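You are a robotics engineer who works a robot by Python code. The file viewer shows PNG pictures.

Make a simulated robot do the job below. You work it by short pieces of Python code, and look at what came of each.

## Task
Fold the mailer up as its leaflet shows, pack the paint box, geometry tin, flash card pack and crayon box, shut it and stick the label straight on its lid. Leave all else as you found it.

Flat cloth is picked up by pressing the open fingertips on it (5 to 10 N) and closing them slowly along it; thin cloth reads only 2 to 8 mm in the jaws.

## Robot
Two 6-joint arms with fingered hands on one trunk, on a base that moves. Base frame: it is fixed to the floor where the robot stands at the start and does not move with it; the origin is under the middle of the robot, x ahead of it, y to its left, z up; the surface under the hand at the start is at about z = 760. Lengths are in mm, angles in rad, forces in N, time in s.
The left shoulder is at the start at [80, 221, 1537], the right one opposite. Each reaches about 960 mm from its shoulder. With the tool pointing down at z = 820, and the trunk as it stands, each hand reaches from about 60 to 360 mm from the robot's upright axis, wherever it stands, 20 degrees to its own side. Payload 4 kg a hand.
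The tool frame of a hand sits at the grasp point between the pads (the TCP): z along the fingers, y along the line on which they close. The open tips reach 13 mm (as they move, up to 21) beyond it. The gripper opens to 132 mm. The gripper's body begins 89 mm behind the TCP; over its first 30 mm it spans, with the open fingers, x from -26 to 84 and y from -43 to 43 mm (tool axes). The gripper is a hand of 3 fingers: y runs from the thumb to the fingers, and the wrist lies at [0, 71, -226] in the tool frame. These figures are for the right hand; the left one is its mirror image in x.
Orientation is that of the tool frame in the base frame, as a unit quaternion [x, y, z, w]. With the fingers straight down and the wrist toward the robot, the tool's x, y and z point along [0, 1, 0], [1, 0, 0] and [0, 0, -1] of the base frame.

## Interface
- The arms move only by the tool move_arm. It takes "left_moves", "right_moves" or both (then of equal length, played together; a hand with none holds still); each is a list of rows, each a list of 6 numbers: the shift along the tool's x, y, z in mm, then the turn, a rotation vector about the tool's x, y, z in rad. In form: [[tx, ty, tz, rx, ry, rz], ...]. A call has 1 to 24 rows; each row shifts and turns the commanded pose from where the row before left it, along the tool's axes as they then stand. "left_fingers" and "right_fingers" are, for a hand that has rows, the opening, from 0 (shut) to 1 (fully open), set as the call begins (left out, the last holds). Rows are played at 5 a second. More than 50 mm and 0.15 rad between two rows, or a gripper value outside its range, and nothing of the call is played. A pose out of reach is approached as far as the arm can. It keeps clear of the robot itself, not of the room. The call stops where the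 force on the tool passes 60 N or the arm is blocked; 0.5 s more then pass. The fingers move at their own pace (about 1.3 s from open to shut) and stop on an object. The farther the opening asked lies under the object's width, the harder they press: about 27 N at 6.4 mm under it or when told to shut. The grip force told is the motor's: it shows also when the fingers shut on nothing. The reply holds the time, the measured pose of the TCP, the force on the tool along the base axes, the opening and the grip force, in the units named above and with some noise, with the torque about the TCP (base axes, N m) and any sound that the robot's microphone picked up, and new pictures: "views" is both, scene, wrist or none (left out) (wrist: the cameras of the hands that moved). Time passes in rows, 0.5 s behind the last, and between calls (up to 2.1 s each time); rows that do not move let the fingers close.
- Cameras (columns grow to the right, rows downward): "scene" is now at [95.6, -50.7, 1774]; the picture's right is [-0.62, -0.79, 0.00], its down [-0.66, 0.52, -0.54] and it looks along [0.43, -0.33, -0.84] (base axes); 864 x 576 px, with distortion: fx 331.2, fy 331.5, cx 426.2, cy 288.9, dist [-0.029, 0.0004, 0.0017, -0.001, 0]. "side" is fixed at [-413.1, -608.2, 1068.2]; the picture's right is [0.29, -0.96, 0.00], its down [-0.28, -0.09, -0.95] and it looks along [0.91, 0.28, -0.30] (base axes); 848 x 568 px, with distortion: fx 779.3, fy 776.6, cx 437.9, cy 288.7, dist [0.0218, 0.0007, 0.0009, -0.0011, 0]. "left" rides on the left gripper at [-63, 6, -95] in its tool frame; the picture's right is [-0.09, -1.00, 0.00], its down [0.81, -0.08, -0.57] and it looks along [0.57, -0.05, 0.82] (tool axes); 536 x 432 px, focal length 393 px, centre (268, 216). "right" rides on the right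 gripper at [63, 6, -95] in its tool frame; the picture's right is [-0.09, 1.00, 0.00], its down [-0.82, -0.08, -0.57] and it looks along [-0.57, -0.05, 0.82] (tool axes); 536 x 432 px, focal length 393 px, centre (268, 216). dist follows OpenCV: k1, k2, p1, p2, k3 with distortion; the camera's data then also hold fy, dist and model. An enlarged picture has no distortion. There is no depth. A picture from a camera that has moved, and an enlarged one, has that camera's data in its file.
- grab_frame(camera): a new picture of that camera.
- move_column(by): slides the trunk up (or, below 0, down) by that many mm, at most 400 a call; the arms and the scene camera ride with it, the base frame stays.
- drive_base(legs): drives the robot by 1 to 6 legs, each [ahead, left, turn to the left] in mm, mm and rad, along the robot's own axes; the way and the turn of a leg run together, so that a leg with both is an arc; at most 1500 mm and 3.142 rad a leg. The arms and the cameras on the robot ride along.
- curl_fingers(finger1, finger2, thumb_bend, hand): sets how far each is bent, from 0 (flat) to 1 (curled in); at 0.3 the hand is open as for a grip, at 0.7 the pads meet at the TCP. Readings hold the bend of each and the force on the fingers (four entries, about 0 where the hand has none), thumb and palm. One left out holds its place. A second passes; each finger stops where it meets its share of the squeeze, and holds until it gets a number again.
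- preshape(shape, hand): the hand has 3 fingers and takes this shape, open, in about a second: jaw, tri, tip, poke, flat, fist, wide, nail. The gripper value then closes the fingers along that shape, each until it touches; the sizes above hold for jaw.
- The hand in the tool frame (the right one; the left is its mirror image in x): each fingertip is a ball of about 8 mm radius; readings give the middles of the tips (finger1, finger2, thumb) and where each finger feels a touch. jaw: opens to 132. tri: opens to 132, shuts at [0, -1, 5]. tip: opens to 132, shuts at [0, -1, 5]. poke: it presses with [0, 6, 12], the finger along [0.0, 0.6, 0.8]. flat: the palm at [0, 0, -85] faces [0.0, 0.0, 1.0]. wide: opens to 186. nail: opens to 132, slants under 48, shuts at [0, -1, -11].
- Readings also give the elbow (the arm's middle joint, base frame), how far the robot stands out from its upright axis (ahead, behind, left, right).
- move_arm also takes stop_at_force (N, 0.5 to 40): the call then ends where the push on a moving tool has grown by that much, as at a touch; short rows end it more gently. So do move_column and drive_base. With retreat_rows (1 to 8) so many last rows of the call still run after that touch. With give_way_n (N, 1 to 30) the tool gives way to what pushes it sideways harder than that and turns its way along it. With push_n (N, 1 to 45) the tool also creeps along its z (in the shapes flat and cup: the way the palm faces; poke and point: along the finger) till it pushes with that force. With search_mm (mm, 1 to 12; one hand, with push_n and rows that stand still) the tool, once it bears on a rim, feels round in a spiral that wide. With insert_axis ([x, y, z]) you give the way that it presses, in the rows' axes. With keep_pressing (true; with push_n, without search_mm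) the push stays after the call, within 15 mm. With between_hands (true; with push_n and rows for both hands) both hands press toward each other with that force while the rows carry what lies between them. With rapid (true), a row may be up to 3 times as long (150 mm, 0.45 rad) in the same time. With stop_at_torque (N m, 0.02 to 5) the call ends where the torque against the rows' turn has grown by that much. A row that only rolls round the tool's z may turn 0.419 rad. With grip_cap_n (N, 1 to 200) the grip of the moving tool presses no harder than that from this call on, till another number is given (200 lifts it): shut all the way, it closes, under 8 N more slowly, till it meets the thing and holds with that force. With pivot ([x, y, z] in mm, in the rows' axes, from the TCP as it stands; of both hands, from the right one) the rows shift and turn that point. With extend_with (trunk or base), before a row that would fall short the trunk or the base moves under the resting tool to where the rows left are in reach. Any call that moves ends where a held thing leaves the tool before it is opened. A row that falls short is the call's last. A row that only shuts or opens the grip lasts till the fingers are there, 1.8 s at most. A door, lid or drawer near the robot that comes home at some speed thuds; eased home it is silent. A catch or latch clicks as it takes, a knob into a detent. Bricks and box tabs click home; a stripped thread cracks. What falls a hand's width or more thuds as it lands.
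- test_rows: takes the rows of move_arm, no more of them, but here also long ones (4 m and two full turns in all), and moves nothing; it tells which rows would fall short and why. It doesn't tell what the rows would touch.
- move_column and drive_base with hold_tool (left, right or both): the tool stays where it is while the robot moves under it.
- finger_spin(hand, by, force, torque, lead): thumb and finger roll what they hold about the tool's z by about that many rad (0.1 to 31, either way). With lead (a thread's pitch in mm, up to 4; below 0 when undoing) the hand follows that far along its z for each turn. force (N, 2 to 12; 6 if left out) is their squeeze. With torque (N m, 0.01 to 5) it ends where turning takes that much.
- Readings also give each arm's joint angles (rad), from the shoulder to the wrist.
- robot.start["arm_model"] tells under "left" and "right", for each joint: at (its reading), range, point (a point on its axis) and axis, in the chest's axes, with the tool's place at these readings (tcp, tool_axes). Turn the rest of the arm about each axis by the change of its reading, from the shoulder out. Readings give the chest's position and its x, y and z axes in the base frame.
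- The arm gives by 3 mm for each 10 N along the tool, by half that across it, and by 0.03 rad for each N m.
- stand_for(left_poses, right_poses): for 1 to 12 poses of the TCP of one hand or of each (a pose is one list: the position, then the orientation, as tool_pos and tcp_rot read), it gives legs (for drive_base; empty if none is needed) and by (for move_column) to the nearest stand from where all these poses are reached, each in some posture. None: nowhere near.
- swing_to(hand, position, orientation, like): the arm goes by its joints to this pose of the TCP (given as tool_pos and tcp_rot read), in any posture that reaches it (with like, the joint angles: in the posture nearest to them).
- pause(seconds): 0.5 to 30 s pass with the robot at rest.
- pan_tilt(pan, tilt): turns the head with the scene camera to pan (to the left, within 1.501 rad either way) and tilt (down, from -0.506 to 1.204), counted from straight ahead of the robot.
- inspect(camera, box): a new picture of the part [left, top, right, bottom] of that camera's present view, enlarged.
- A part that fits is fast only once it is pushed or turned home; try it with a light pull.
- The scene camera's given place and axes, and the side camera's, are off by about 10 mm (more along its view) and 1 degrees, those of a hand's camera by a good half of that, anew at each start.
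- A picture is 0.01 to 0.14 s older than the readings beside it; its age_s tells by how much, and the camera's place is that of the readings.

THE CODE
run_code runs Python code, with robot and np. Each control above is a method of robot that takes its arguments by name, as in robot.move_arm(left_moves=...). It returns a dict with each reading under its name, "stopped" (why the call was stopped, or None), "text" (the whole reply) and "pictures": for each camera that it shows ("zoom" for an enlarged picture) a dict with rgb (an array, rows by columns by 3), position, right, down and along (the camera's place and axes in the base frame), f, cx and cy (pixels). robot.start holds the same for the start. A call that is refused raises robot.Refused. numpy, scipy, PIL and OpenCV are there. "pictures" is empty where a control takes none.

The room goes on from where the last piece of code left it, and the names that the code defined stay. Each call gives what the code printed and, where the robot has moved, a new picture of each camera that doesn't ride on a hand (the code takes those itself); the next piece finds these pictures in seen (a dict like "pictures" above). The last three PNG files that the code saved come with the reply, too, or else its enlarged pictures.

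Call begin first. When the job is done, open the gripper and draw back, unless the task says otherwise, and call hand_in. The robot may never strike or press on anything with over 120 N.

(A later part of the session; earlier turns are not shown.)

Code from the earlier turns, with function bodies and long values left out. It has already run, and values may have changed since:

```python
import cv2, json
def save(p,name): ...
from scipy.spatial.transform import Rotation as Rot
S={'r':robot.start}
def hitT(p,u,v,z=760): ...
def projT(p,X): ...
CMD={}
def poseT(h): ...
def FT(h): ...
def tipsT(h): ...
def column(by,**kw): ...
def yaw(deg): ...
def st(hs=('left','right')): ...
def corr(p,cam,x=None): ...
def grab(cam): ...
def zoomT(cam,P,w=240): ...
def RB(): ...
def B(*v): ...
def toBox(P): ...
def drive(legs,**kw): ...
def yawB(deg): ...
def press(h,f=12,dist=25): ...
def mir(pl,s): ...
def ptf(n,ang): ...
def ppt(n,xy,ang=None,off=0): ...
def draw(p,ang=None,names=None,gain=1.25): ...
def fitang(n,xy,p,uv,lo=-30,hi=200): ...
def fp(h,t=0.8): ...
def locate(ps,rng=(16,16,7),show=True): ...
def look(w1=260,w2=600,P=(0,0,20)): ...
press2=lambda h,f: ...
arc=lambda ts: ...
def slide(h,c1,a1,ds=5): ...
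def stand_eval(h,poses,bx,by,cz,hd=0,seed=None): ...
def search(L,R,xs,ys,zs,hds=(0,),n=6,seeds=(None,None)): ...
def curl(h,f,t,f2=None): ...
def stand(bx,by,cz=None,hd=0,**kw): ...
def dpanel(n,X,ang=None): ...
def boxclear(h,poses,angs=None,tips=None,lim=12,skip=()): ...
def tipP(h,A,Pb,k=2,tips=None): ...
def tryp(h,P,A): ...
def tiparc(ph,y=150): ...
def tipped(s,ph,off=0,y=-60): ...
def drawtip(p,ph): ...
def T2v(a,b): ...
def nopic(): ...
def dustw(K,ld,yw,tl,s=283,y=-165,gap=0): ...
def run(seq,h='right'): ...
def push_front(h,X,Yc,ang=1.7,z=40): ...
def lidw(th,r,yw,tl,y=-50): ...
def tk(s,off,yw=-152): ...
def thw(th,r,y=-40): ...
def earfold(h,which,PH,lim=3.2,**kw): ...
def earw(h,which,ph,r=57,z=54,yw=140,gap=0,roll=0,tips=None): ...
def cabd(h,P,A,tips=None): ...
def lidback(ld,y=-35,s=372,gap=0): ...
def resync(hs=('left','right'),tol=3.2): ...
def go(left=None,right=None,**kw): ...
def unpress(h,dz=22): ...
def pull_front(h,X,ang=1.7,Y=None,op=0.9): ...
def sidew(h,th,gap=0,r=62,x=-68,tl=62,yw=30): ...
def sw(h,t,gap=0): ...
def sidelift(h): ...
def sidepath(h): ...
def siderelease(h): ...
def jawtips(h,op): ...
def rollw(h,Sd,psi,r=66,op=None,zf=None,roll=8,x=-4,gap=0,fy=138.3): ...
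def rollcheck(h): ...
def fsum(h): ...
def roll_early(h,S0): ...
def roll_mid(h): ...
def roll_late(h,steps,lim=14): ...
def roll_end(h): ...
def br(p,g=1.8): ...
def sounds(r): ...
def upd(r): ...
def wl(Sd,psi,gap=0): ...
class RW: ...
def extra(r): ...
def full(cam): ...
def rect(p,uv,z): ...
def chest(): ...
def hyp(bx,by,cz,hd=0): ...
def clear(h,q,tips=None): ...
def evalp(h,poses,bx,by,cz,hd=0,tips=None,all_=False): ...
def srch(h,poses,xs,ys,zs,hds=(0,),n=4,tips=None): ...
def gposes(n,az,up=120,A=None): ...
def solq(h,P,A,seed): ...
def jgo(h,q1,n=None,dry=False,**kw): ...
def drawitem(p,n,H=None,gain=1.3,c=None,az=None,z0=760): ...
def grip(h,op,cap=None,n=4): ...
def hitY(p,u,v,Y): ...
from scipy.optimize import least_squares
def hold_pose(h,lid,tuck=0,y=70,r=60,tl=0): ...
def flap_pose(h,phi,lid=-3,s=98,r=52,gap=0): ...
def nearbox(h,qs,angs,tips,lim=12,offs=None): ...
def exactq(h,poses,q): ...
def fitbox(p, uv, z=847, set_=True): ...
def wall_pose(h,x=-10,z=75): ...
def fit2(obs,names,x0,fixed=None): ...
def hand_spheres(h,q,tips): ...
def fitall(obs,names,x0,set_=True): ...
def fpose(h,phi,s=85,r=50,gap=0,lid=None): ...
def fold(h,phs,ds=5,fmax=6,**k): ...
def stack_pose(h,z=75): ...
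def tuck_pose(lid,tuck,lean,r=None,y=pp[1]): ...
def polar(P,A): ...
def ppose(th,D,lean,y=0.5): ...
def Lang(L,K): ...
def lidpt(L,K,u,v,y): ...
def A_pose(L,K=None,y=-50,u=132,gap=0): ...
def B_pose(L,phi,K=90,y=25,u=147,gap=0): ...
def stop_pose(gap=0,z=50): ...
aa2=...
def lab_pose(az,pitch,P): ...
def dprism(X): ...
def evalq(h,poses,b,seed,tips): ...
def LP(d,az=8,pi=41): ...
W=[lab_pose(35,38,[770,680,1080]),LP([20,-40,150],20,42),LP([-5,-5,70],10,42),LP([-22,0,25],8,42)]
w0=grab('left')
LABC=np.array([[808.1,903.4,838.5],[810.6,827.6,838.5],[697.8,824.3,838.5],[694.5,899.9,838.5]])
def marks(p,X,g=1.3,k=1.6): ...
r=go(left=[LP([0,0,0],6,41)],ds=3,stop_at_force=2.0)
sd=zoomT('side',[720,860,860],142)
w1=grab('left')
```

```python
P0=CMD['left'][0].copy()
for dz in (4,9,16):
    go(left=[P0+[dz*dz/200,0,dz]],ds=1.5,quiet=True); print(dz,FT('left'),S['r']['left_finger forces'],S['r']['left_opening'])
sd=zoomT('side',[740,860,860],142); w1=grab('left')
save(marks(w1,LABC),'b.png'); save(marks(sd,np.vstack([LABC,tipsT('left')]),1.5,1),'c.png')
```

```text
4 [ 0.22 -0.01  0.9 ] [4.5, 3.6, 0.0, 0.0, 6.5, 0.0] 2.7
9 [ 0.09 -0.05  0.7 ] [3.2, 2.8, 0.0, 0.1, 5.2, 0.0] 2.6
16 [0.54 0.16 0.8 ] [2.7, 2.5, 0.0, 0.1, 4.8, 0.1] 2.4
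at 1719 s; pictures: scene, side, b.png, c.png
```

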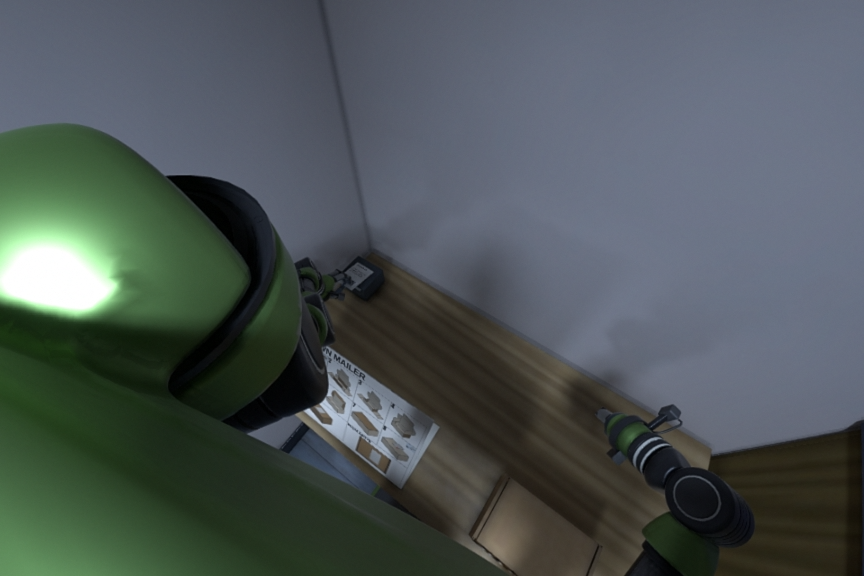

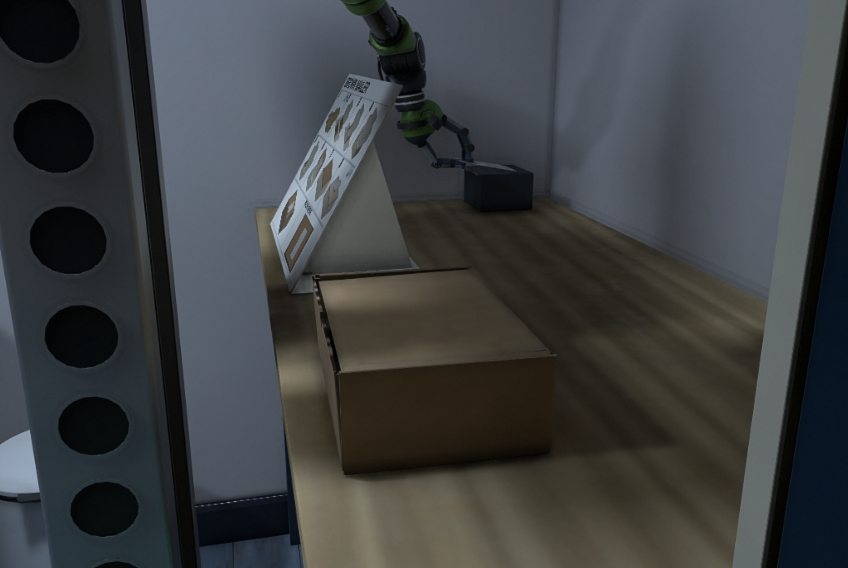

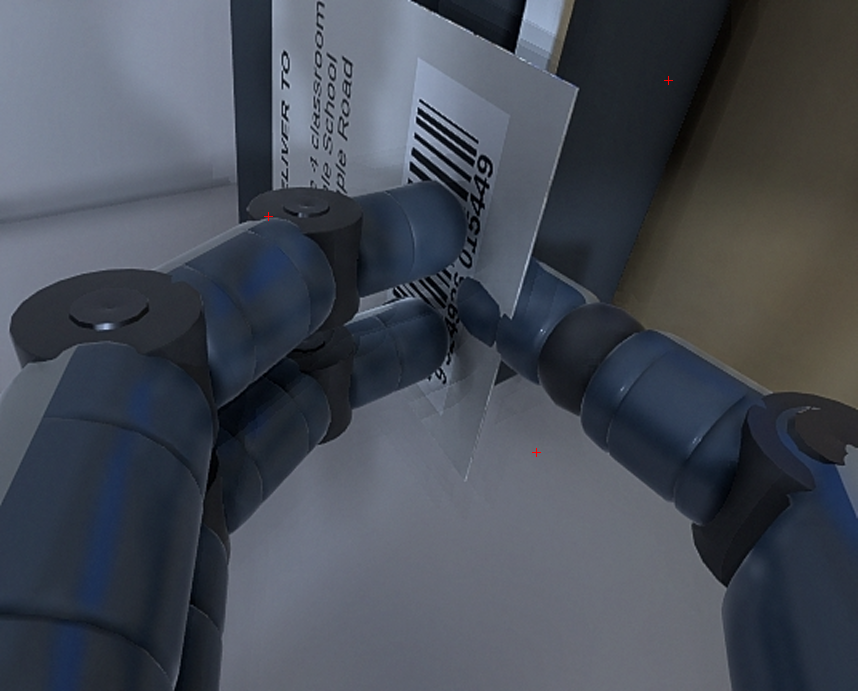

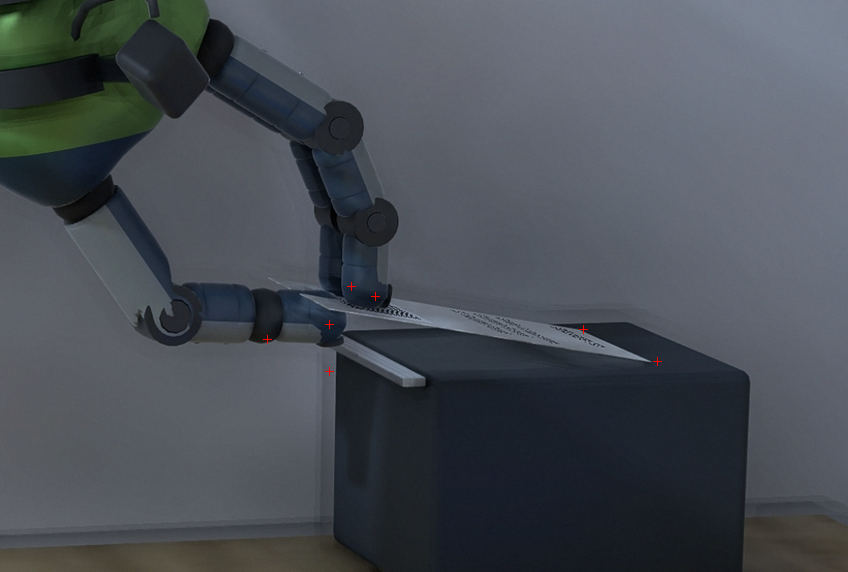

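```python
for dz in (28,42,56,72):
    go(left=[P0+[min(dz*dz/200,16),0,dz]],ds=2.5,quiet=True,grip_cap_n=10); print(dz,FT('left'),S['r']['left_finger forces'],S['r']['left_opening'])
go(left=[P0+[16,-5,100]],ds=4,quiet=True); print(S['r']['left_finger forces'],S['r']['left_fingertips'])
sd=zoomT('side',[760,860,890],142); w1=grab('left')
save(marks(w1,tipsT('left')),'b.png'); save(marks(sd,np.vstack([LABC,tipsT('left')]),1.5,1),'c.png')
```

```text
28 [-0.16 -0.49  0.9 ] [3.2, 4.1, 0.0, 0.0, 7.0, 0.0] 1.1
42 [-0.37 -0.25 -0.4 ] [3.6, 3.5, 0.0, 0.1, 7.0, 0.0] 0.4
56 [ 0.5   0.29 -0.1 ] [3.5, 3.9, 0.0, 0.0, 7.3, 0.0] 0.3
72 [ 0.16 -0.54 -0.8 ] [3.6, 3.6, 0.0, 0.0, 7.2, 0.1] 0.3
[3.9, 3.9, 0.1, 0.0, 7.9, 0.0] [[-11.8, 5.0, 4.9], [12.4, 4.3, 5.2], [0.4, -6.7, 2.9]]
at 1728 s; pictures: scene, side, b.png, c.png
```

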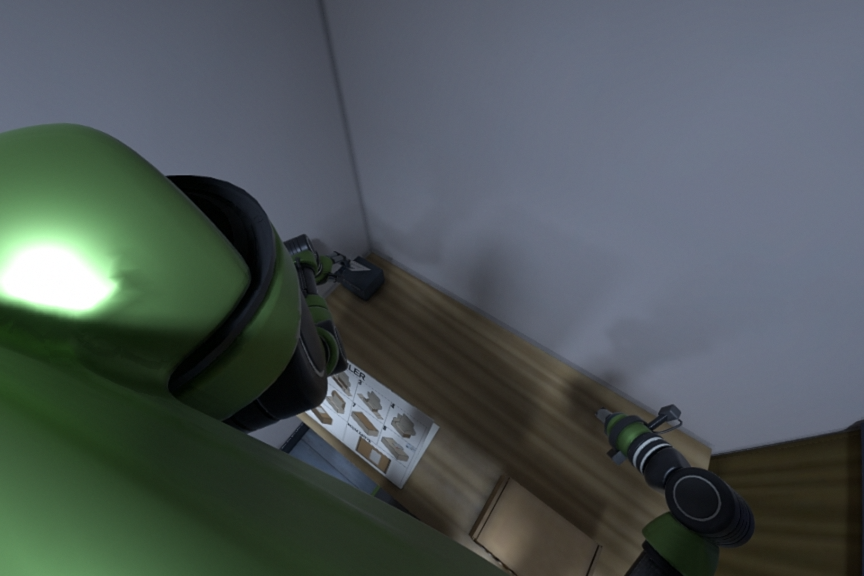

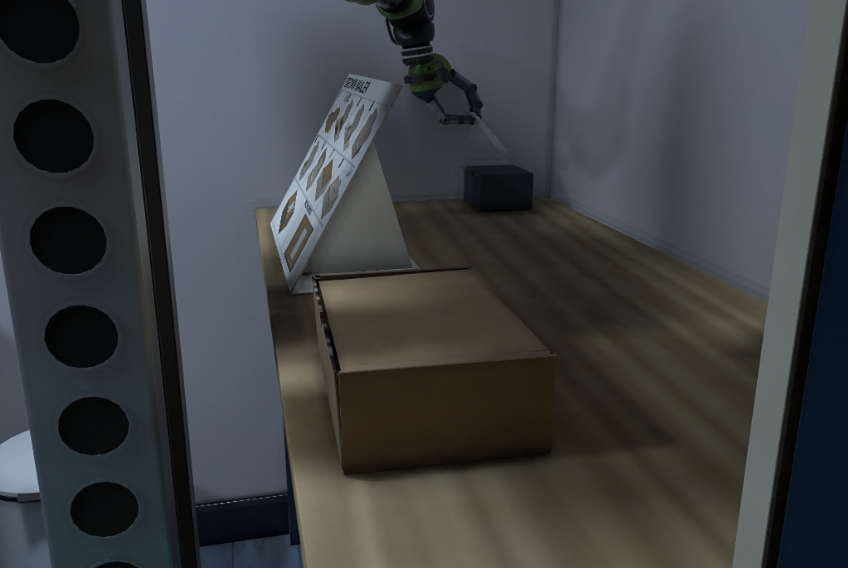

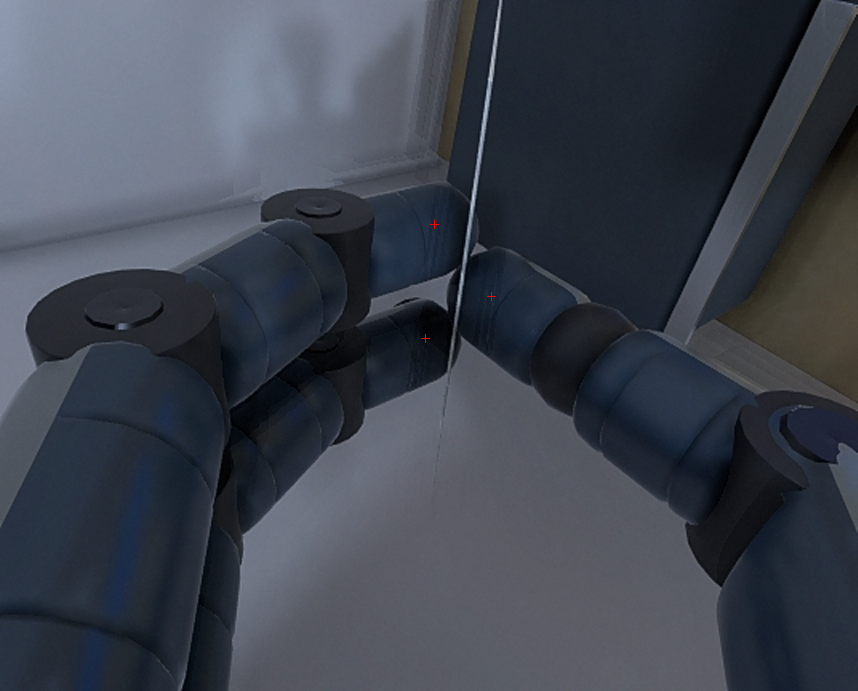

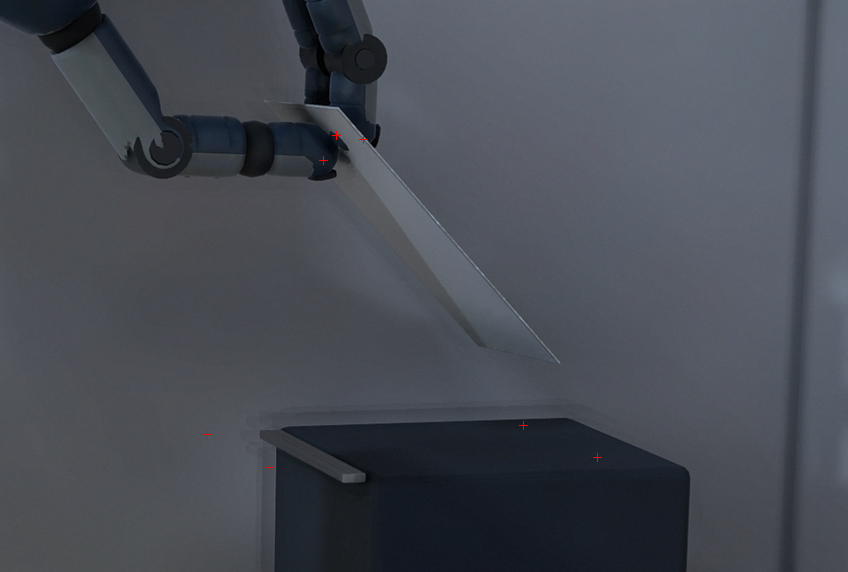

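```python
go(left=[LP([25,-50,160],18,41),lab_pose(25,36,[770,660,1085]),lab_pose(10,30,[730,300,1135])],ds=22); print(S['r']['left_finger forces'])
def lid_z(x): return 86-(82.5-x)*np.tan(np.radians(2))
def pin_pose(x=48,z=120,op=0.25,y=0):
    tips=jawtips('right',op); ang=np.degrees(np.arctan2(12,tips[1][1]-tips[2][1])); A=yawB(-90+ang)
    return B(x,y,z)-A@tips[[1,2]].mean(0),A
PLc=[lab_pose(0,20,B(-39,0,220)),lab_pose(0,20,B(-39,0,123)),lab_pose(0,20,B(-90,0,125))]
PR=[pin_pose(z=260),pin_pose(z=98),pin_pose(x=-45,z=90)]
print(toBox(PR[1][0]+jawtips('right',0.25)@PR[1][1].T))
for b in [(x,y,z) for x in (-160,-110,-60) for y in (0,60) for z in (1420,1480,1540)]:
    ea=evalp('right',PR,*b,tips=jawtips('right',0.25)); eb=evalp('left',PLc,*b,tips=jawtips('left',0))
    print(b,None if ea is None else np.round(ea[1:4],2),None if eb is None else (np.round(eb[1:4],2),eb[4][1]))
```

```text
t=1735 | l P=[723.5, 302.3, 1140.5] d=[-3.1, 2.9, 3.5] F=[0.3, 1.6, 0.4] op=0.0 ff=[4.0, 3.9, 7.8] m=0.26
[4.0, 3.9, 0.0, 0.0, 7.8, 0.0]
[[ 71.34 -20.2   97.5 ]
 [ 48.   -25.78  97.5 ]
 [ 48.    25.78  98.5 ]]
(-160, 0, 1420) [  0.18 196.51 220.04] (array([  0.52, 139.09, 112.12]), array([-0.65, -0.02,  0.  ,  1.65, -0.33, -1.22,  0.7 ]))
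(-160, 0, 1480) None (array([  0.68, 139.09, 112.12]), array([-0.65, -0.  ,  0.  ,  1.45, -0.36, -1.05,  0.76]))
(-160, 0, 1540) None (array([  0.72, 139.09, 112.34]), array([-0.65,  0.06,  0.  ,  1.2 , -0.41, -0.87,  0.85]))
(-160, 60, 1420) [  0.1  196.5  218.64] (array([  0.5 , 139.09, 105.35]), array([-0.77,  0.08,  0.  ,  1.53, -0.37, -1.25,  0.82]))
(-160, 60, 1480) [  0.2  196.5  224.28] (array([  0.66, 139.09, 103.52]), array([-0.77,  0.11,  0.  ,  1.32, -0.4 , -1.08,  0.89]))
(-160, 60, 1540) None (array([  0.74, 139.09, 101.65]), array([-0.77,  0.17,  0.  ,  1.05, -0.46, -0.89,  1.  ]))
(-110, 0, 1420) [  0.11 196.5  178.47] (array([  0.49, 139.09, 102.16]), array([-0.74, -0.12,  0.  ,  1.76, -0.36, -1.25,  0.79]))
(-110, 0, 1480) [  0.22 196.5  181.23] (array([  0.65, 139.09, 102.23]), array([-0.74, -0.1 ,  0.  ,  1.56, -0.39, -1.09,  0.86]))
(-110, 0, 1540) None (array([  0.77, 139.09, 103.14]), array([-0.74, -0.05,  0.  ,  1.33, -0.44, -0.92,  0.94]))
(-110, 60, 1420) [  0.03 196.5  177.29] (array([  0.45, 139.09, 103.32]), array([-0.86, -0.01,  0.  ,  1.64, -0.4 , -1.29,  0.9 ]))
(-110, 60, 1480) [  0.14 196.5  179.14] (array([  0.61, 139.09, 103.37]), array([-0.86,  0.01,  0.  ,  1.44, -0.43, -1.13,  0.98]))
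(-110, 60, 1540) [  0.26 196.5  191.  ] (array([  0.78, 139.09, 101.81]), array([-0.86,  0.07,  0.  ,  1.19, -0.48, -0.96,  1.08]))
(-60, 0, 1420) [  0.06 196.5  143.72] (array([  0.45, 139.09,  99.82]), array([-0.85, -0.22,  0.  ,  1.85, -0.4 , -1.29,  0.9 ]))
(-60, 0, 1480) [  0.17 196.5  144.04] (array([  0.61, 139.09,  99.32]), array([-0.85, -0.2 ,  0.  ,  1.65, -0.43, -1.13,  0.97]))
(-60, 0, 1540) [  0.3  196.5  151.77] (array([  0.78, 139.09,  96.58]), array([-0.85, -0.14,  0.  ,  1.42, -0.47, -0.97,  1.06]))
(-60, 60, 1420) None (array([  0.41, 139.09,  84.65]), array([-0.97, -0.09,  0.  ,  1.73, -0.44, -1.34,  1.  ]))
(-60, 60, 1480) [  0.09 196.5  142.62] (array([  0.57, 139.09,  84.7 ]), array([-0.97, -0.07,  0.  ,  1.53, -0.46, -1.18,  1.08]))
(-60, 60, 1540) [  0.21 196.5  149.69] (array([  0.73, 139.09,  85.71]), array([-0.97, -0.02,  0.  ,  1.29, -0.5 , -1.02,  1.18]))
at 1735 s; pictures: scene, side
```

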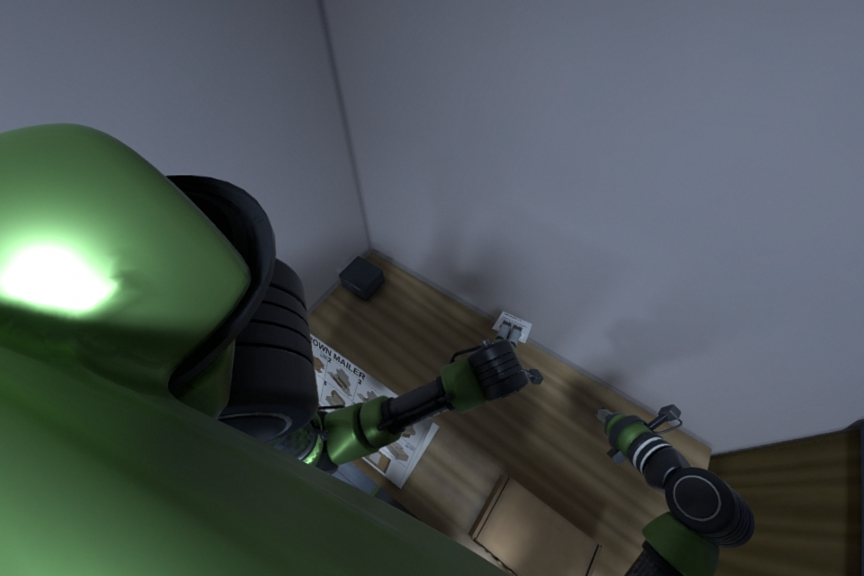

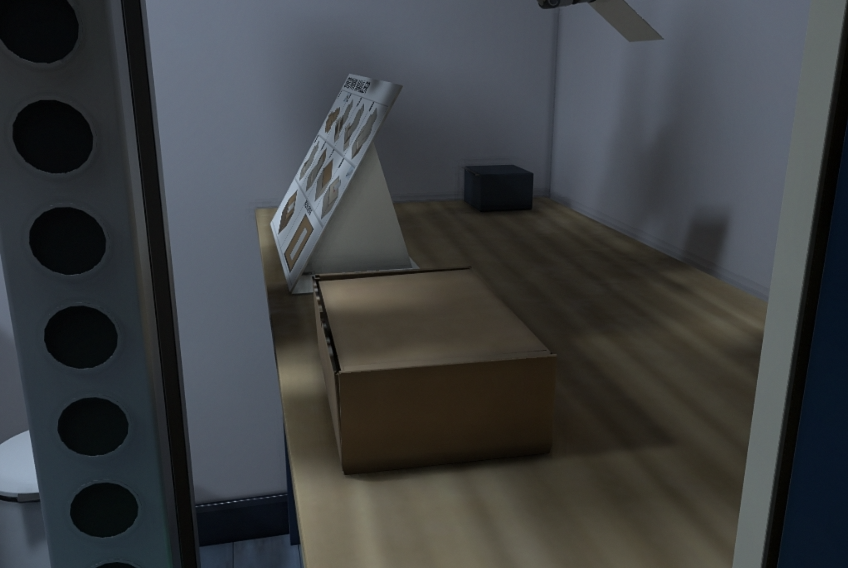

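```python
drive([[-60,-205,0],[-272,0,0]]); upd(robot.pan_tilt(pan=0.0,tilt=1.0)); column(-55); st()
go(left=[lab_pose(4,22,B(-45,0,215))],right=[([440,-215,1060],yaw(-95))],ds=20); upd(robot.pause(seconds=0.8)); print(S['r']['left_finger forces'])
P,A=poseT('left'); c_=P+A@[0,0,55]
sc=zoomT('scene',B(0,0,150),150); sd=zoomT('side',c_,220); wr=grab('right')
save(br(sc,1.2),'a.png'); save(br(sd,1.4),'b.png'); save(br(wr,1.2),'c.png')
```

```text
base [-61.1   5.8] 0.006
t=1741 | l P=[390.8, 97.0, 1086.5] d=[0.0, 0.0, 0.0] F=[0.0, -0.6, 0.3] op=0.0 ff=[3.8, 3.9, 7.6] m=0.25 | r P=[343.1, -162.8, 1076.9] d=[0.0, 0.0, 0.0] F=[0.0, 0.2, 0.8] op=0.1 ff=[0.1, 0.1, 0.0] m=0.14
right min margin 0.02 at row 8/8 [ 0.18  0.18  0.    1.88  0.78 -1.99  1.84] end [ 0.18  0.18  0.    1.88  0.78 -1.99  1.84]
t=1744 | l P=[404.0, -3.0, 976.0] d=[1.7, 0.4, -0.5] F=[-0.5, 0.4, 0.2] op=0.0 ff=[3.6, 3.6, 7.2] m=0.67 | r P=[440.8, -215.0, 1059.6] d=[0.8, 0.0, -0.4] F=[-1.0, 0.1, -0.6] op=0.1 ff=[0.0, 0.0, 0.0] m=0.02
[3.5, 3.6, 0.0, 0.0, 7.4, 0.0]
at 1745 s; pictures: scene, side, a.png, b.png, c.png
```

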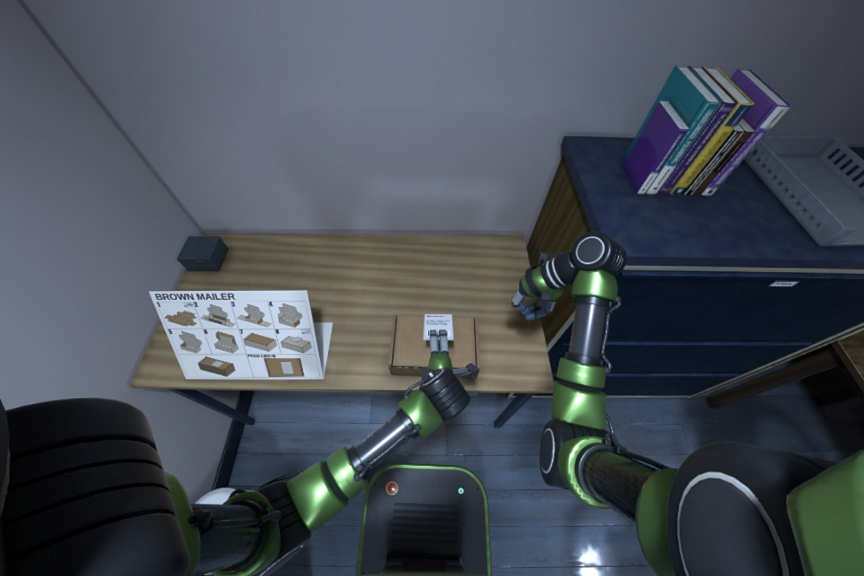

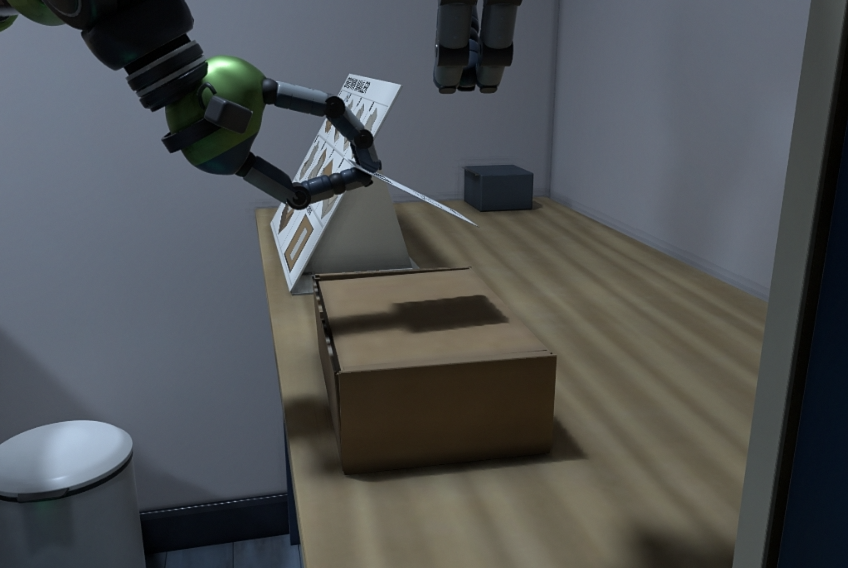

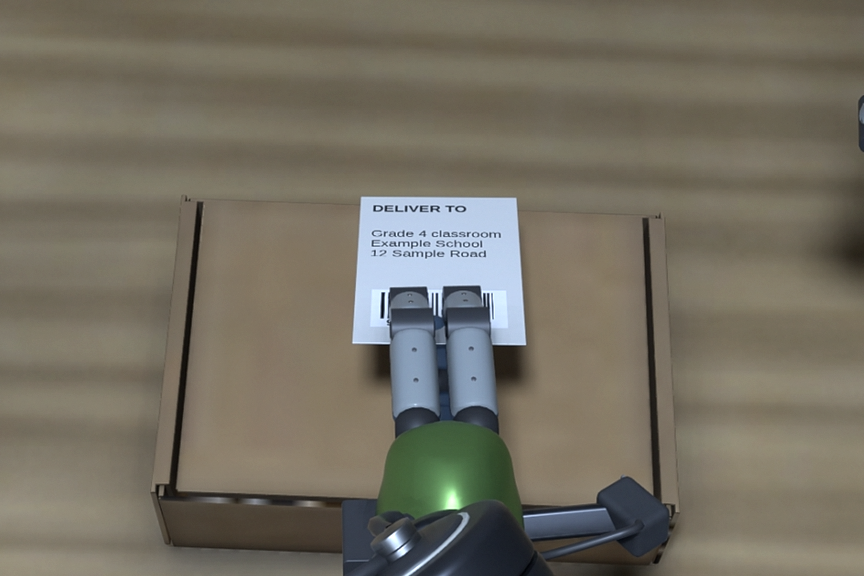

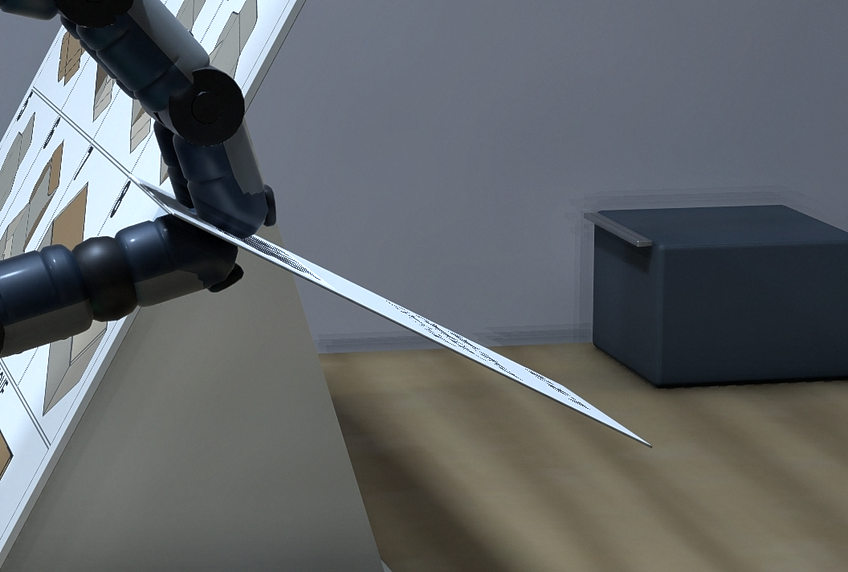

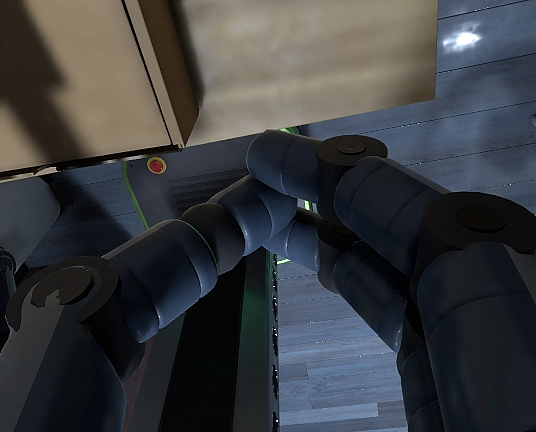

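```python
LM=np.array([[57,38,0],[57,-38,0],[-57,-38,0],[-57,38,0.]])   # far-left, far-right, near-right, near-left
def fitlab(obs,P,A):
    def f(x):
        R=Rot.from_euler('ZYX',x[3:],degrees=True).as_matrix(); X=x[:3]+LM@R.T
        return np.concatenate([w*(projT(p,X[i])[0]-uv) for p,i,uv,w in obs])
    s=least_squares(f,np.r_[P+A@[0,0,45],0,25,0]); R=Rot.from_euler('ZYX',s.x[3:],degrees=True).as_matrix()
    print('label',s.x.round(1),'res',s.fun.round(1)); return s.x[:3],R
fitall([(sc,None,(81,130,87),(181,199)),(sc,None,(81,-130,87),(664,217)),(sc,None,(-81,130,87),(152,486)),(sc,None,(-81,-130,87),(680,505)),(sc,'lid',(165.5,116),(204,202)),(sc,'lid',(165.5,-116),(643,217))],[],[])
P,A=poseT('left')
cl,Rl=fitlab([(sc,0,(361,197),1),(sc,1,(517,198),1),(sc,2,(526,345),1),(sc,3,(353,343),1),(sd,1,(651,446),.4),(sd,3,(136,181),.4),(sd,0,(556,383),.2),(sd,2,(168,211),.2)],P,A)
cT=A.T@(cl-P); RTl=A.T@Rl; print('in tool',cT,RTl.round(3))
```

```text
box [450.3   1.1   0. ] {} res [ 1. -0.  1. -1. -0.  2.  0.  3.  4. -2. -5. -2.]
label [443.8  -5.6 952.4  -0.   27.   -2. ] res [ 1.1 -0.7 -0.4 -0.6 -0.5 -0.9 -0.1 -0.6 -0.2  0.9 -3.5 -0.6  1.3  1.3
  0.2  1.2]
in tool [-4.76 -7.66 45.65] [[-0.06  1.    0.01]
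 [-0.09 -0.01  1.  ]
 [ 0.99  0.06  0.09]]
at 1745 s; pictures: none, as the robot has not moved
```

```python
def lab_target(t=26.5,dz=0,dx=0,dy=0,dyaw=0):
    R=RB()@Rot.from_euler('ZY',[dyaw,t],degrees=True).as_matrix(); far=B(59.5+dx,dy,lid_z(59.5)+0.3+dz); c=far-R@[57,0,0]
    A=R@RTl.T; return c-A@cT,A
go(left=[lab_target(dz=30)],ds=12); go(left=[lab_target(dz=4)],ds=4); upd(robot.pause(seconds=0.8)); st(['left'])
sc=zoomT('scene',B(0,0,100),144); sd=zoomT('side',B(-15,0,105),230)
P,A=poseT('left'); Xl=P+A@cT+LM@(A@RTl).T; print(toBox(Xl))
save(marks(sc,Xl,1.2,1),'a.png'); save(marks(sd,Xl,1.4,1),'b.png')
```

```text
t=1747 | l P=[420.5, 4.1, 923.5] d=[1.8, 1.0, -1.2] F=[0.7, 0.8, -0.5] op=0.0 ff=[3.5, 3.5, 7.3] m=0.82
t=1749 | l P=[420.1, 3.2, 897.7] d=[1.3, 0.1, -1.0] F=[0.1, 0.5, 0.2] op=0.0 ff=[3.6, 3.6, 7.2] m=0.89
t=1750 | l P=[420.0, 2.9, 898.1] d=[1.2, -0.2, -0.6] F=[-0.0, -0.1, -0.1] op=0.0 ff=[3.5, 3.5, 7.2] m=0.89
[[ 61.05  37.54  89.34]
 [ 60.86 -38.46  89.38]
 [-41.39 -38.19 139.77]
 [-41.21  37.81 139.74]]
at 1750 s; pictures: scene, side, a.png, b.png
```

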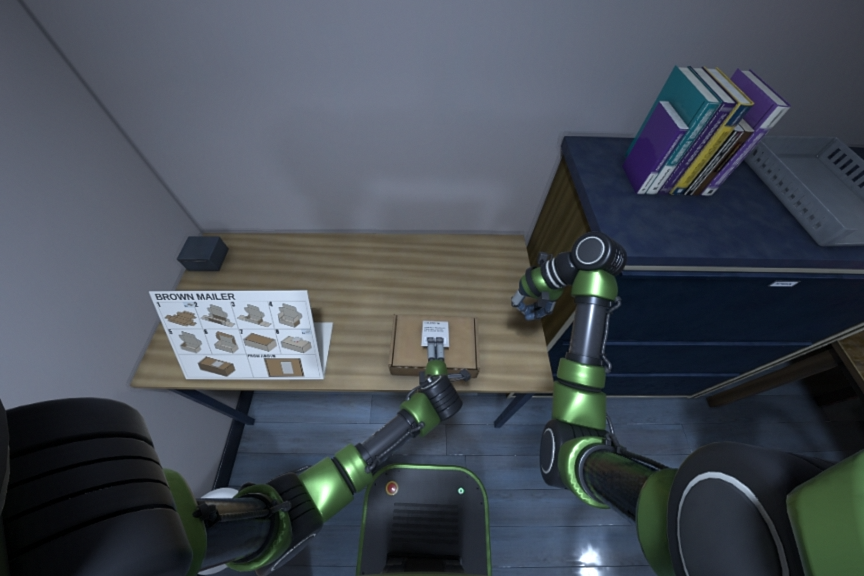

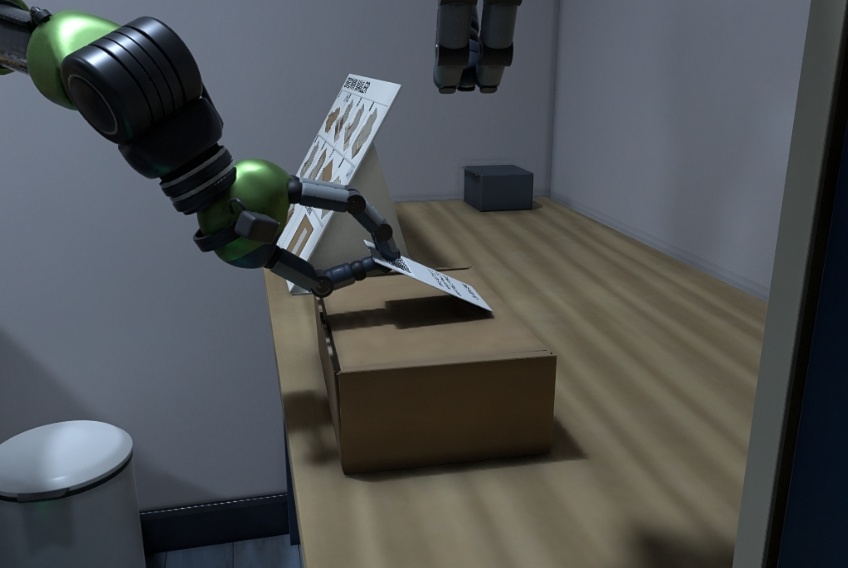

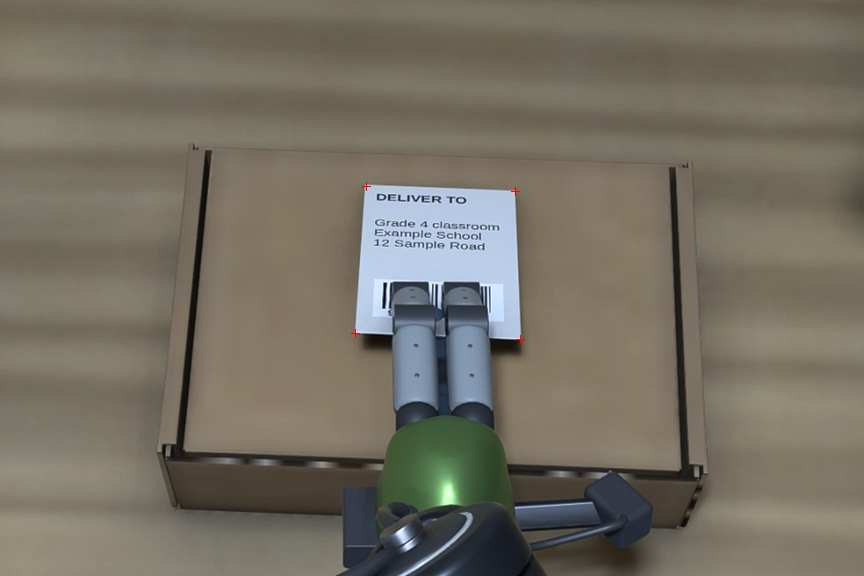

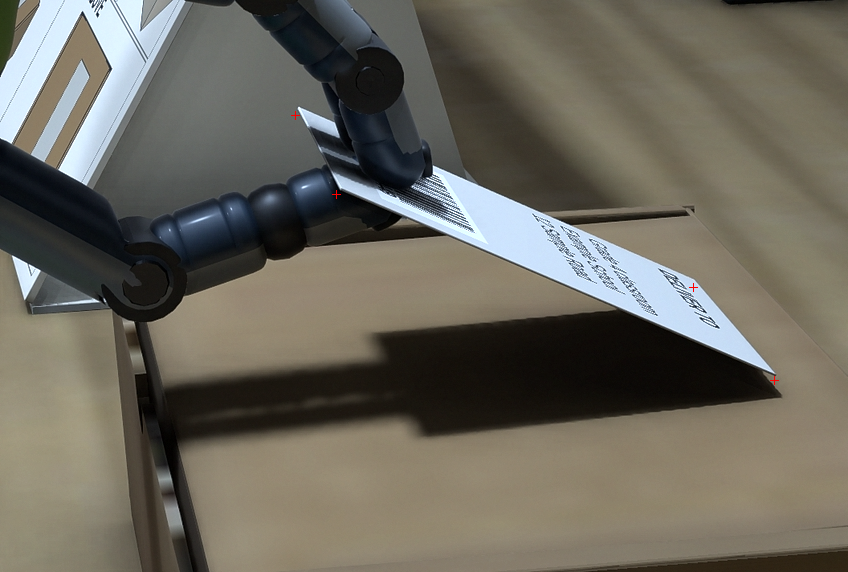

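```python
go(left=[lab_target(dz=-2.5,dx=-1.5)],ds=1.5)
go(right=[([500,-100,1000],yaw(-85)),pin_pose(50,150)],right_fingers=0.25,ds=20)
go(right=[pin_pose(50,108)],ds=6); upd(robot.pause(seconds=0.6)); print(toBox(tipsT('right')),S['r']['left_finger forces'])
print(aa2(np.array(S['r']['left_joint angles']),np.array(S['r']['right_joint angles']),None or np.array(S['r']['left_fingertips']),np.array(S['r']['right_fingertips'])))
sd=zoomT('side',B(-5,0,105),230); wr=grab('right'); P,A=poseT('left'); Xl=P+A@cT+LM@(A@RTl).T
save(marks(wr,Xl,1.0),'a.png'); save(marks(sd,Xl,1.4,1),'b.png')
```

```text
t=1751 | l P=[419.2, 3.5, 891.3] d=[1.9, 0.4, -0.9] F=[-0.0, -0.9, 0.9] op=0.0 ff=[3.8, 3.6, 7.4] m=0.91
t=1755 | r P=[506.8, 2.0, 914.9] d=[0.5, -0.1, 0.4] F=[-1.1, 0.4, -0.7] op=30.9 ff=[0.0, 0.0, 0.1] m=0.50
t=1757 | r P=[505.4, 3.0, 870.2] d=[-0.8, 0.9, -2.3] F=[0.0, 0.2, -0.6] op=30.9 ff=[0.1, 0.0, 0.1] m=0.61
[[ 71.92 -18.84 104.8 ]
 [ 48.83 -24.19 104.26]
 [ 49.28  26.93 105.52]] [3.8, 3.7, 0.0, 0.0, 7.4, 0.1]
(55, 'f1', 'f2')
at 1757 s; pictures: scene, side, a.png, b.png
```

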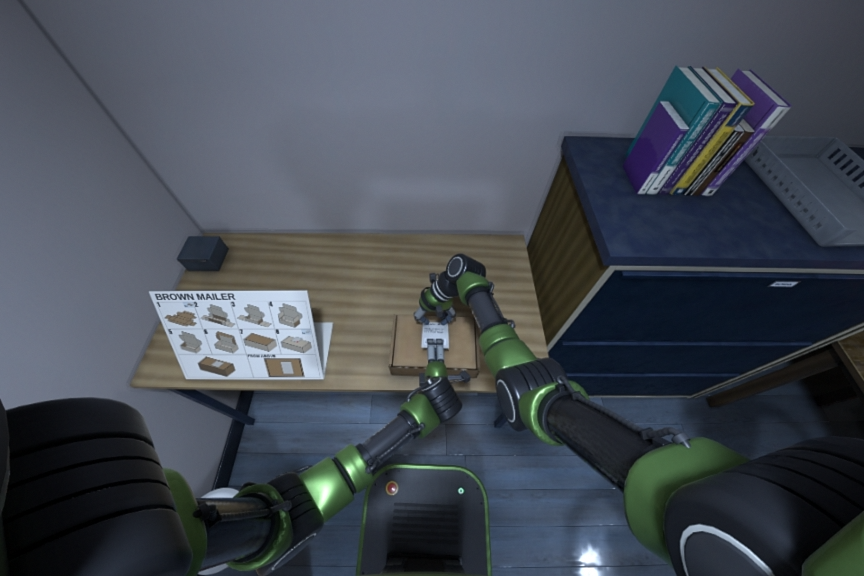

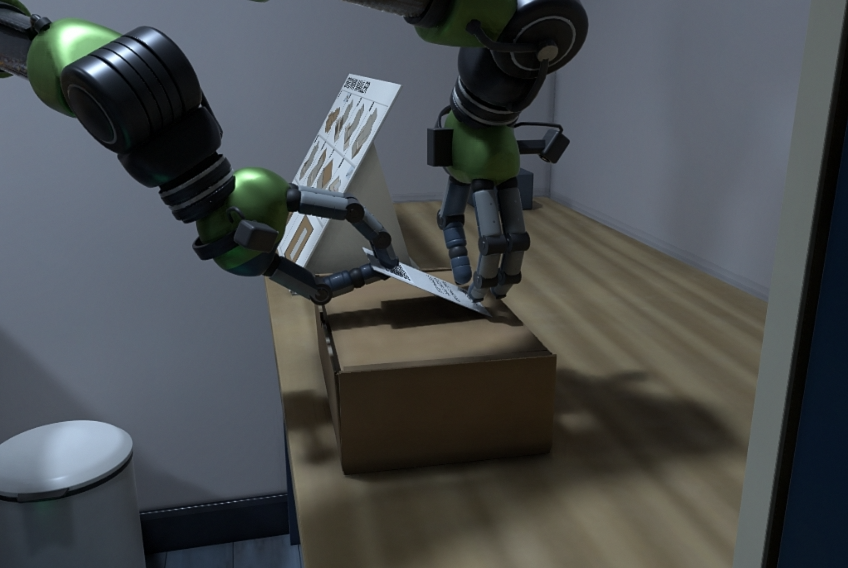

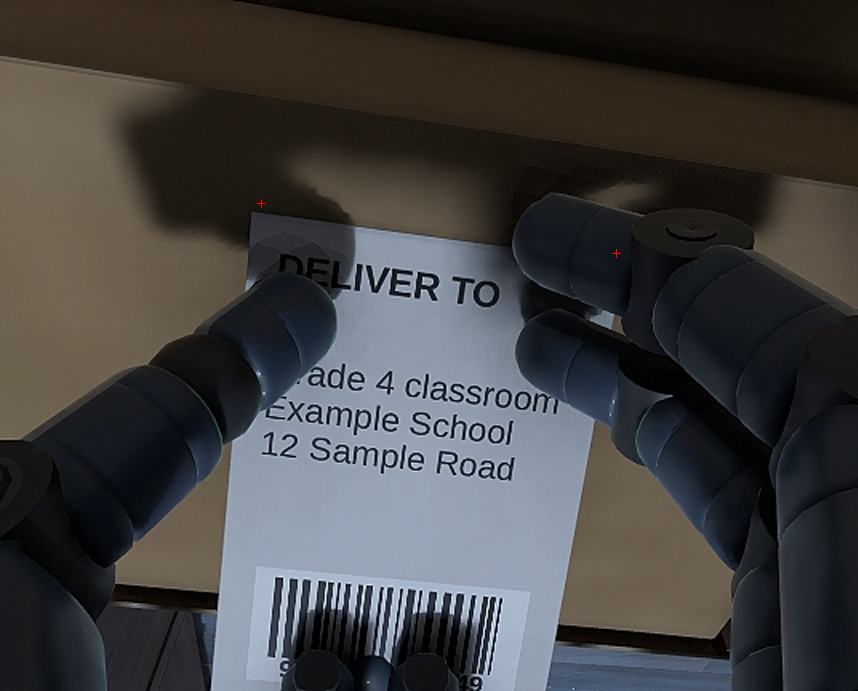

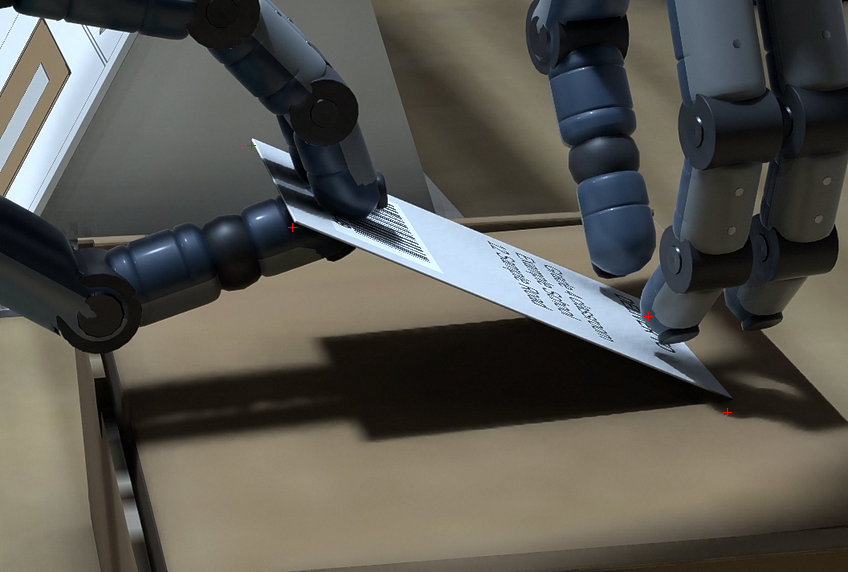

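```python
def hp(p,u,v,z,k=1.6): return toBox(hitT(p,(u+0.5)/k-0.5,(v+0.5)/k-0.5,z))
def angline(a,b): return np.degrees(np.arctan2(b[0]-a[0],-(b[1]-a[1])))
a,b=hp(wr,0,58,846),hp(wr,858,187,846); print('lid edge',a,b,angline(a,b))
a,b=hp(wr,251,212,845.5),hp(wr,510,243,845.5); print('label edge',a,b,angline(a,b))
z_=corr(robot.inspect(camera='right',box=[100,20,400,260])['pictures']['zoom'],'right'); save(cv2.resize(br(z_,1.8),None,fx=1.6,fy=1.6),'a.png')
```

```text
lid edge [82.15 83.08 86.  ] [ 82.59 -78.39  86.  ] 0.15619820211907773
label edge [59.26 39.77 85.5 ] [ 60.37 -13.71  85.5 ] 1.1910732803105584
at 1757 s; pictures: a.png
```

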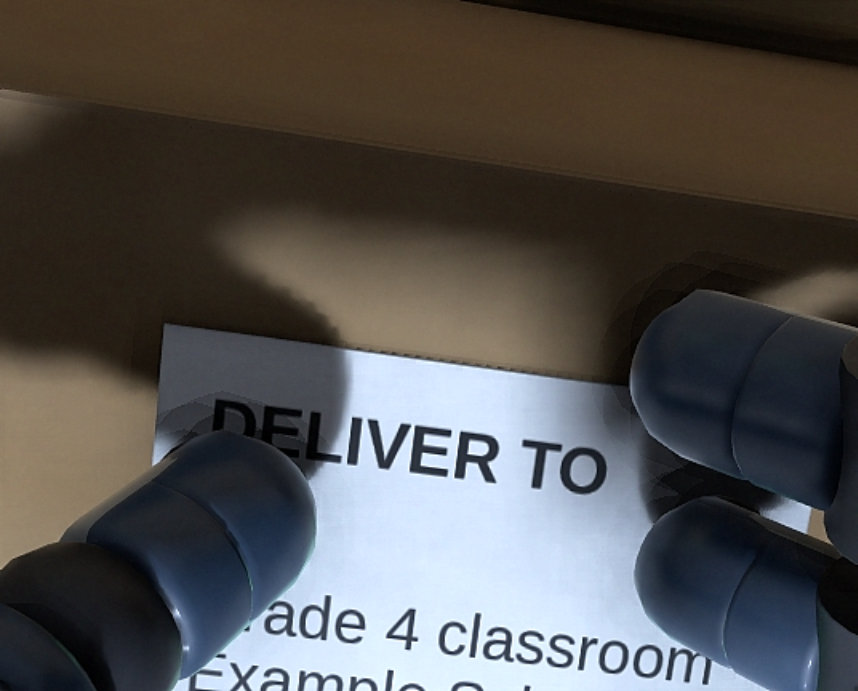

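```python
a,b=hp(z_,0,91,846),hp(z_,858,218,846); e1=angline(a,b); a,b=hp(z_,164,324,845.5),hp(z_,628,384,845.5); e2=angline(a,b); print(e1,e2)
dy_=-(e2-e1)
go(left=[lab_target(dz=0.5,dx=-1.5),lab_target(dz=0.5,dx=-1.5,dy=-1,dyaw=dy_),lab_target(dz=-2.5,dx=-1.5,dy=-1,dyaw=dy_)],ds=1.5); upd(robot.pause(seconds=0.6))
z_=corr(robot.inspect(camera='right',box=[100,20,400,260])['pictures']['zoom'],'right'); save(cv2.resize(br(z_,1.8),None,fx=1.6,fy=1.6),'a.png')
```

```text
0.2913541257271341 0.5911271324145073
t=1760 | l P=[419.0, 3.4, 892.1] d=[1.7, 0.8, -0.1] F=[-0.1, 0.0, -0.2] op=0.0 ff=[3.7, 3.7, 7.4] m=0.91
at 1760 s; pictures: scene, side, a.png
```

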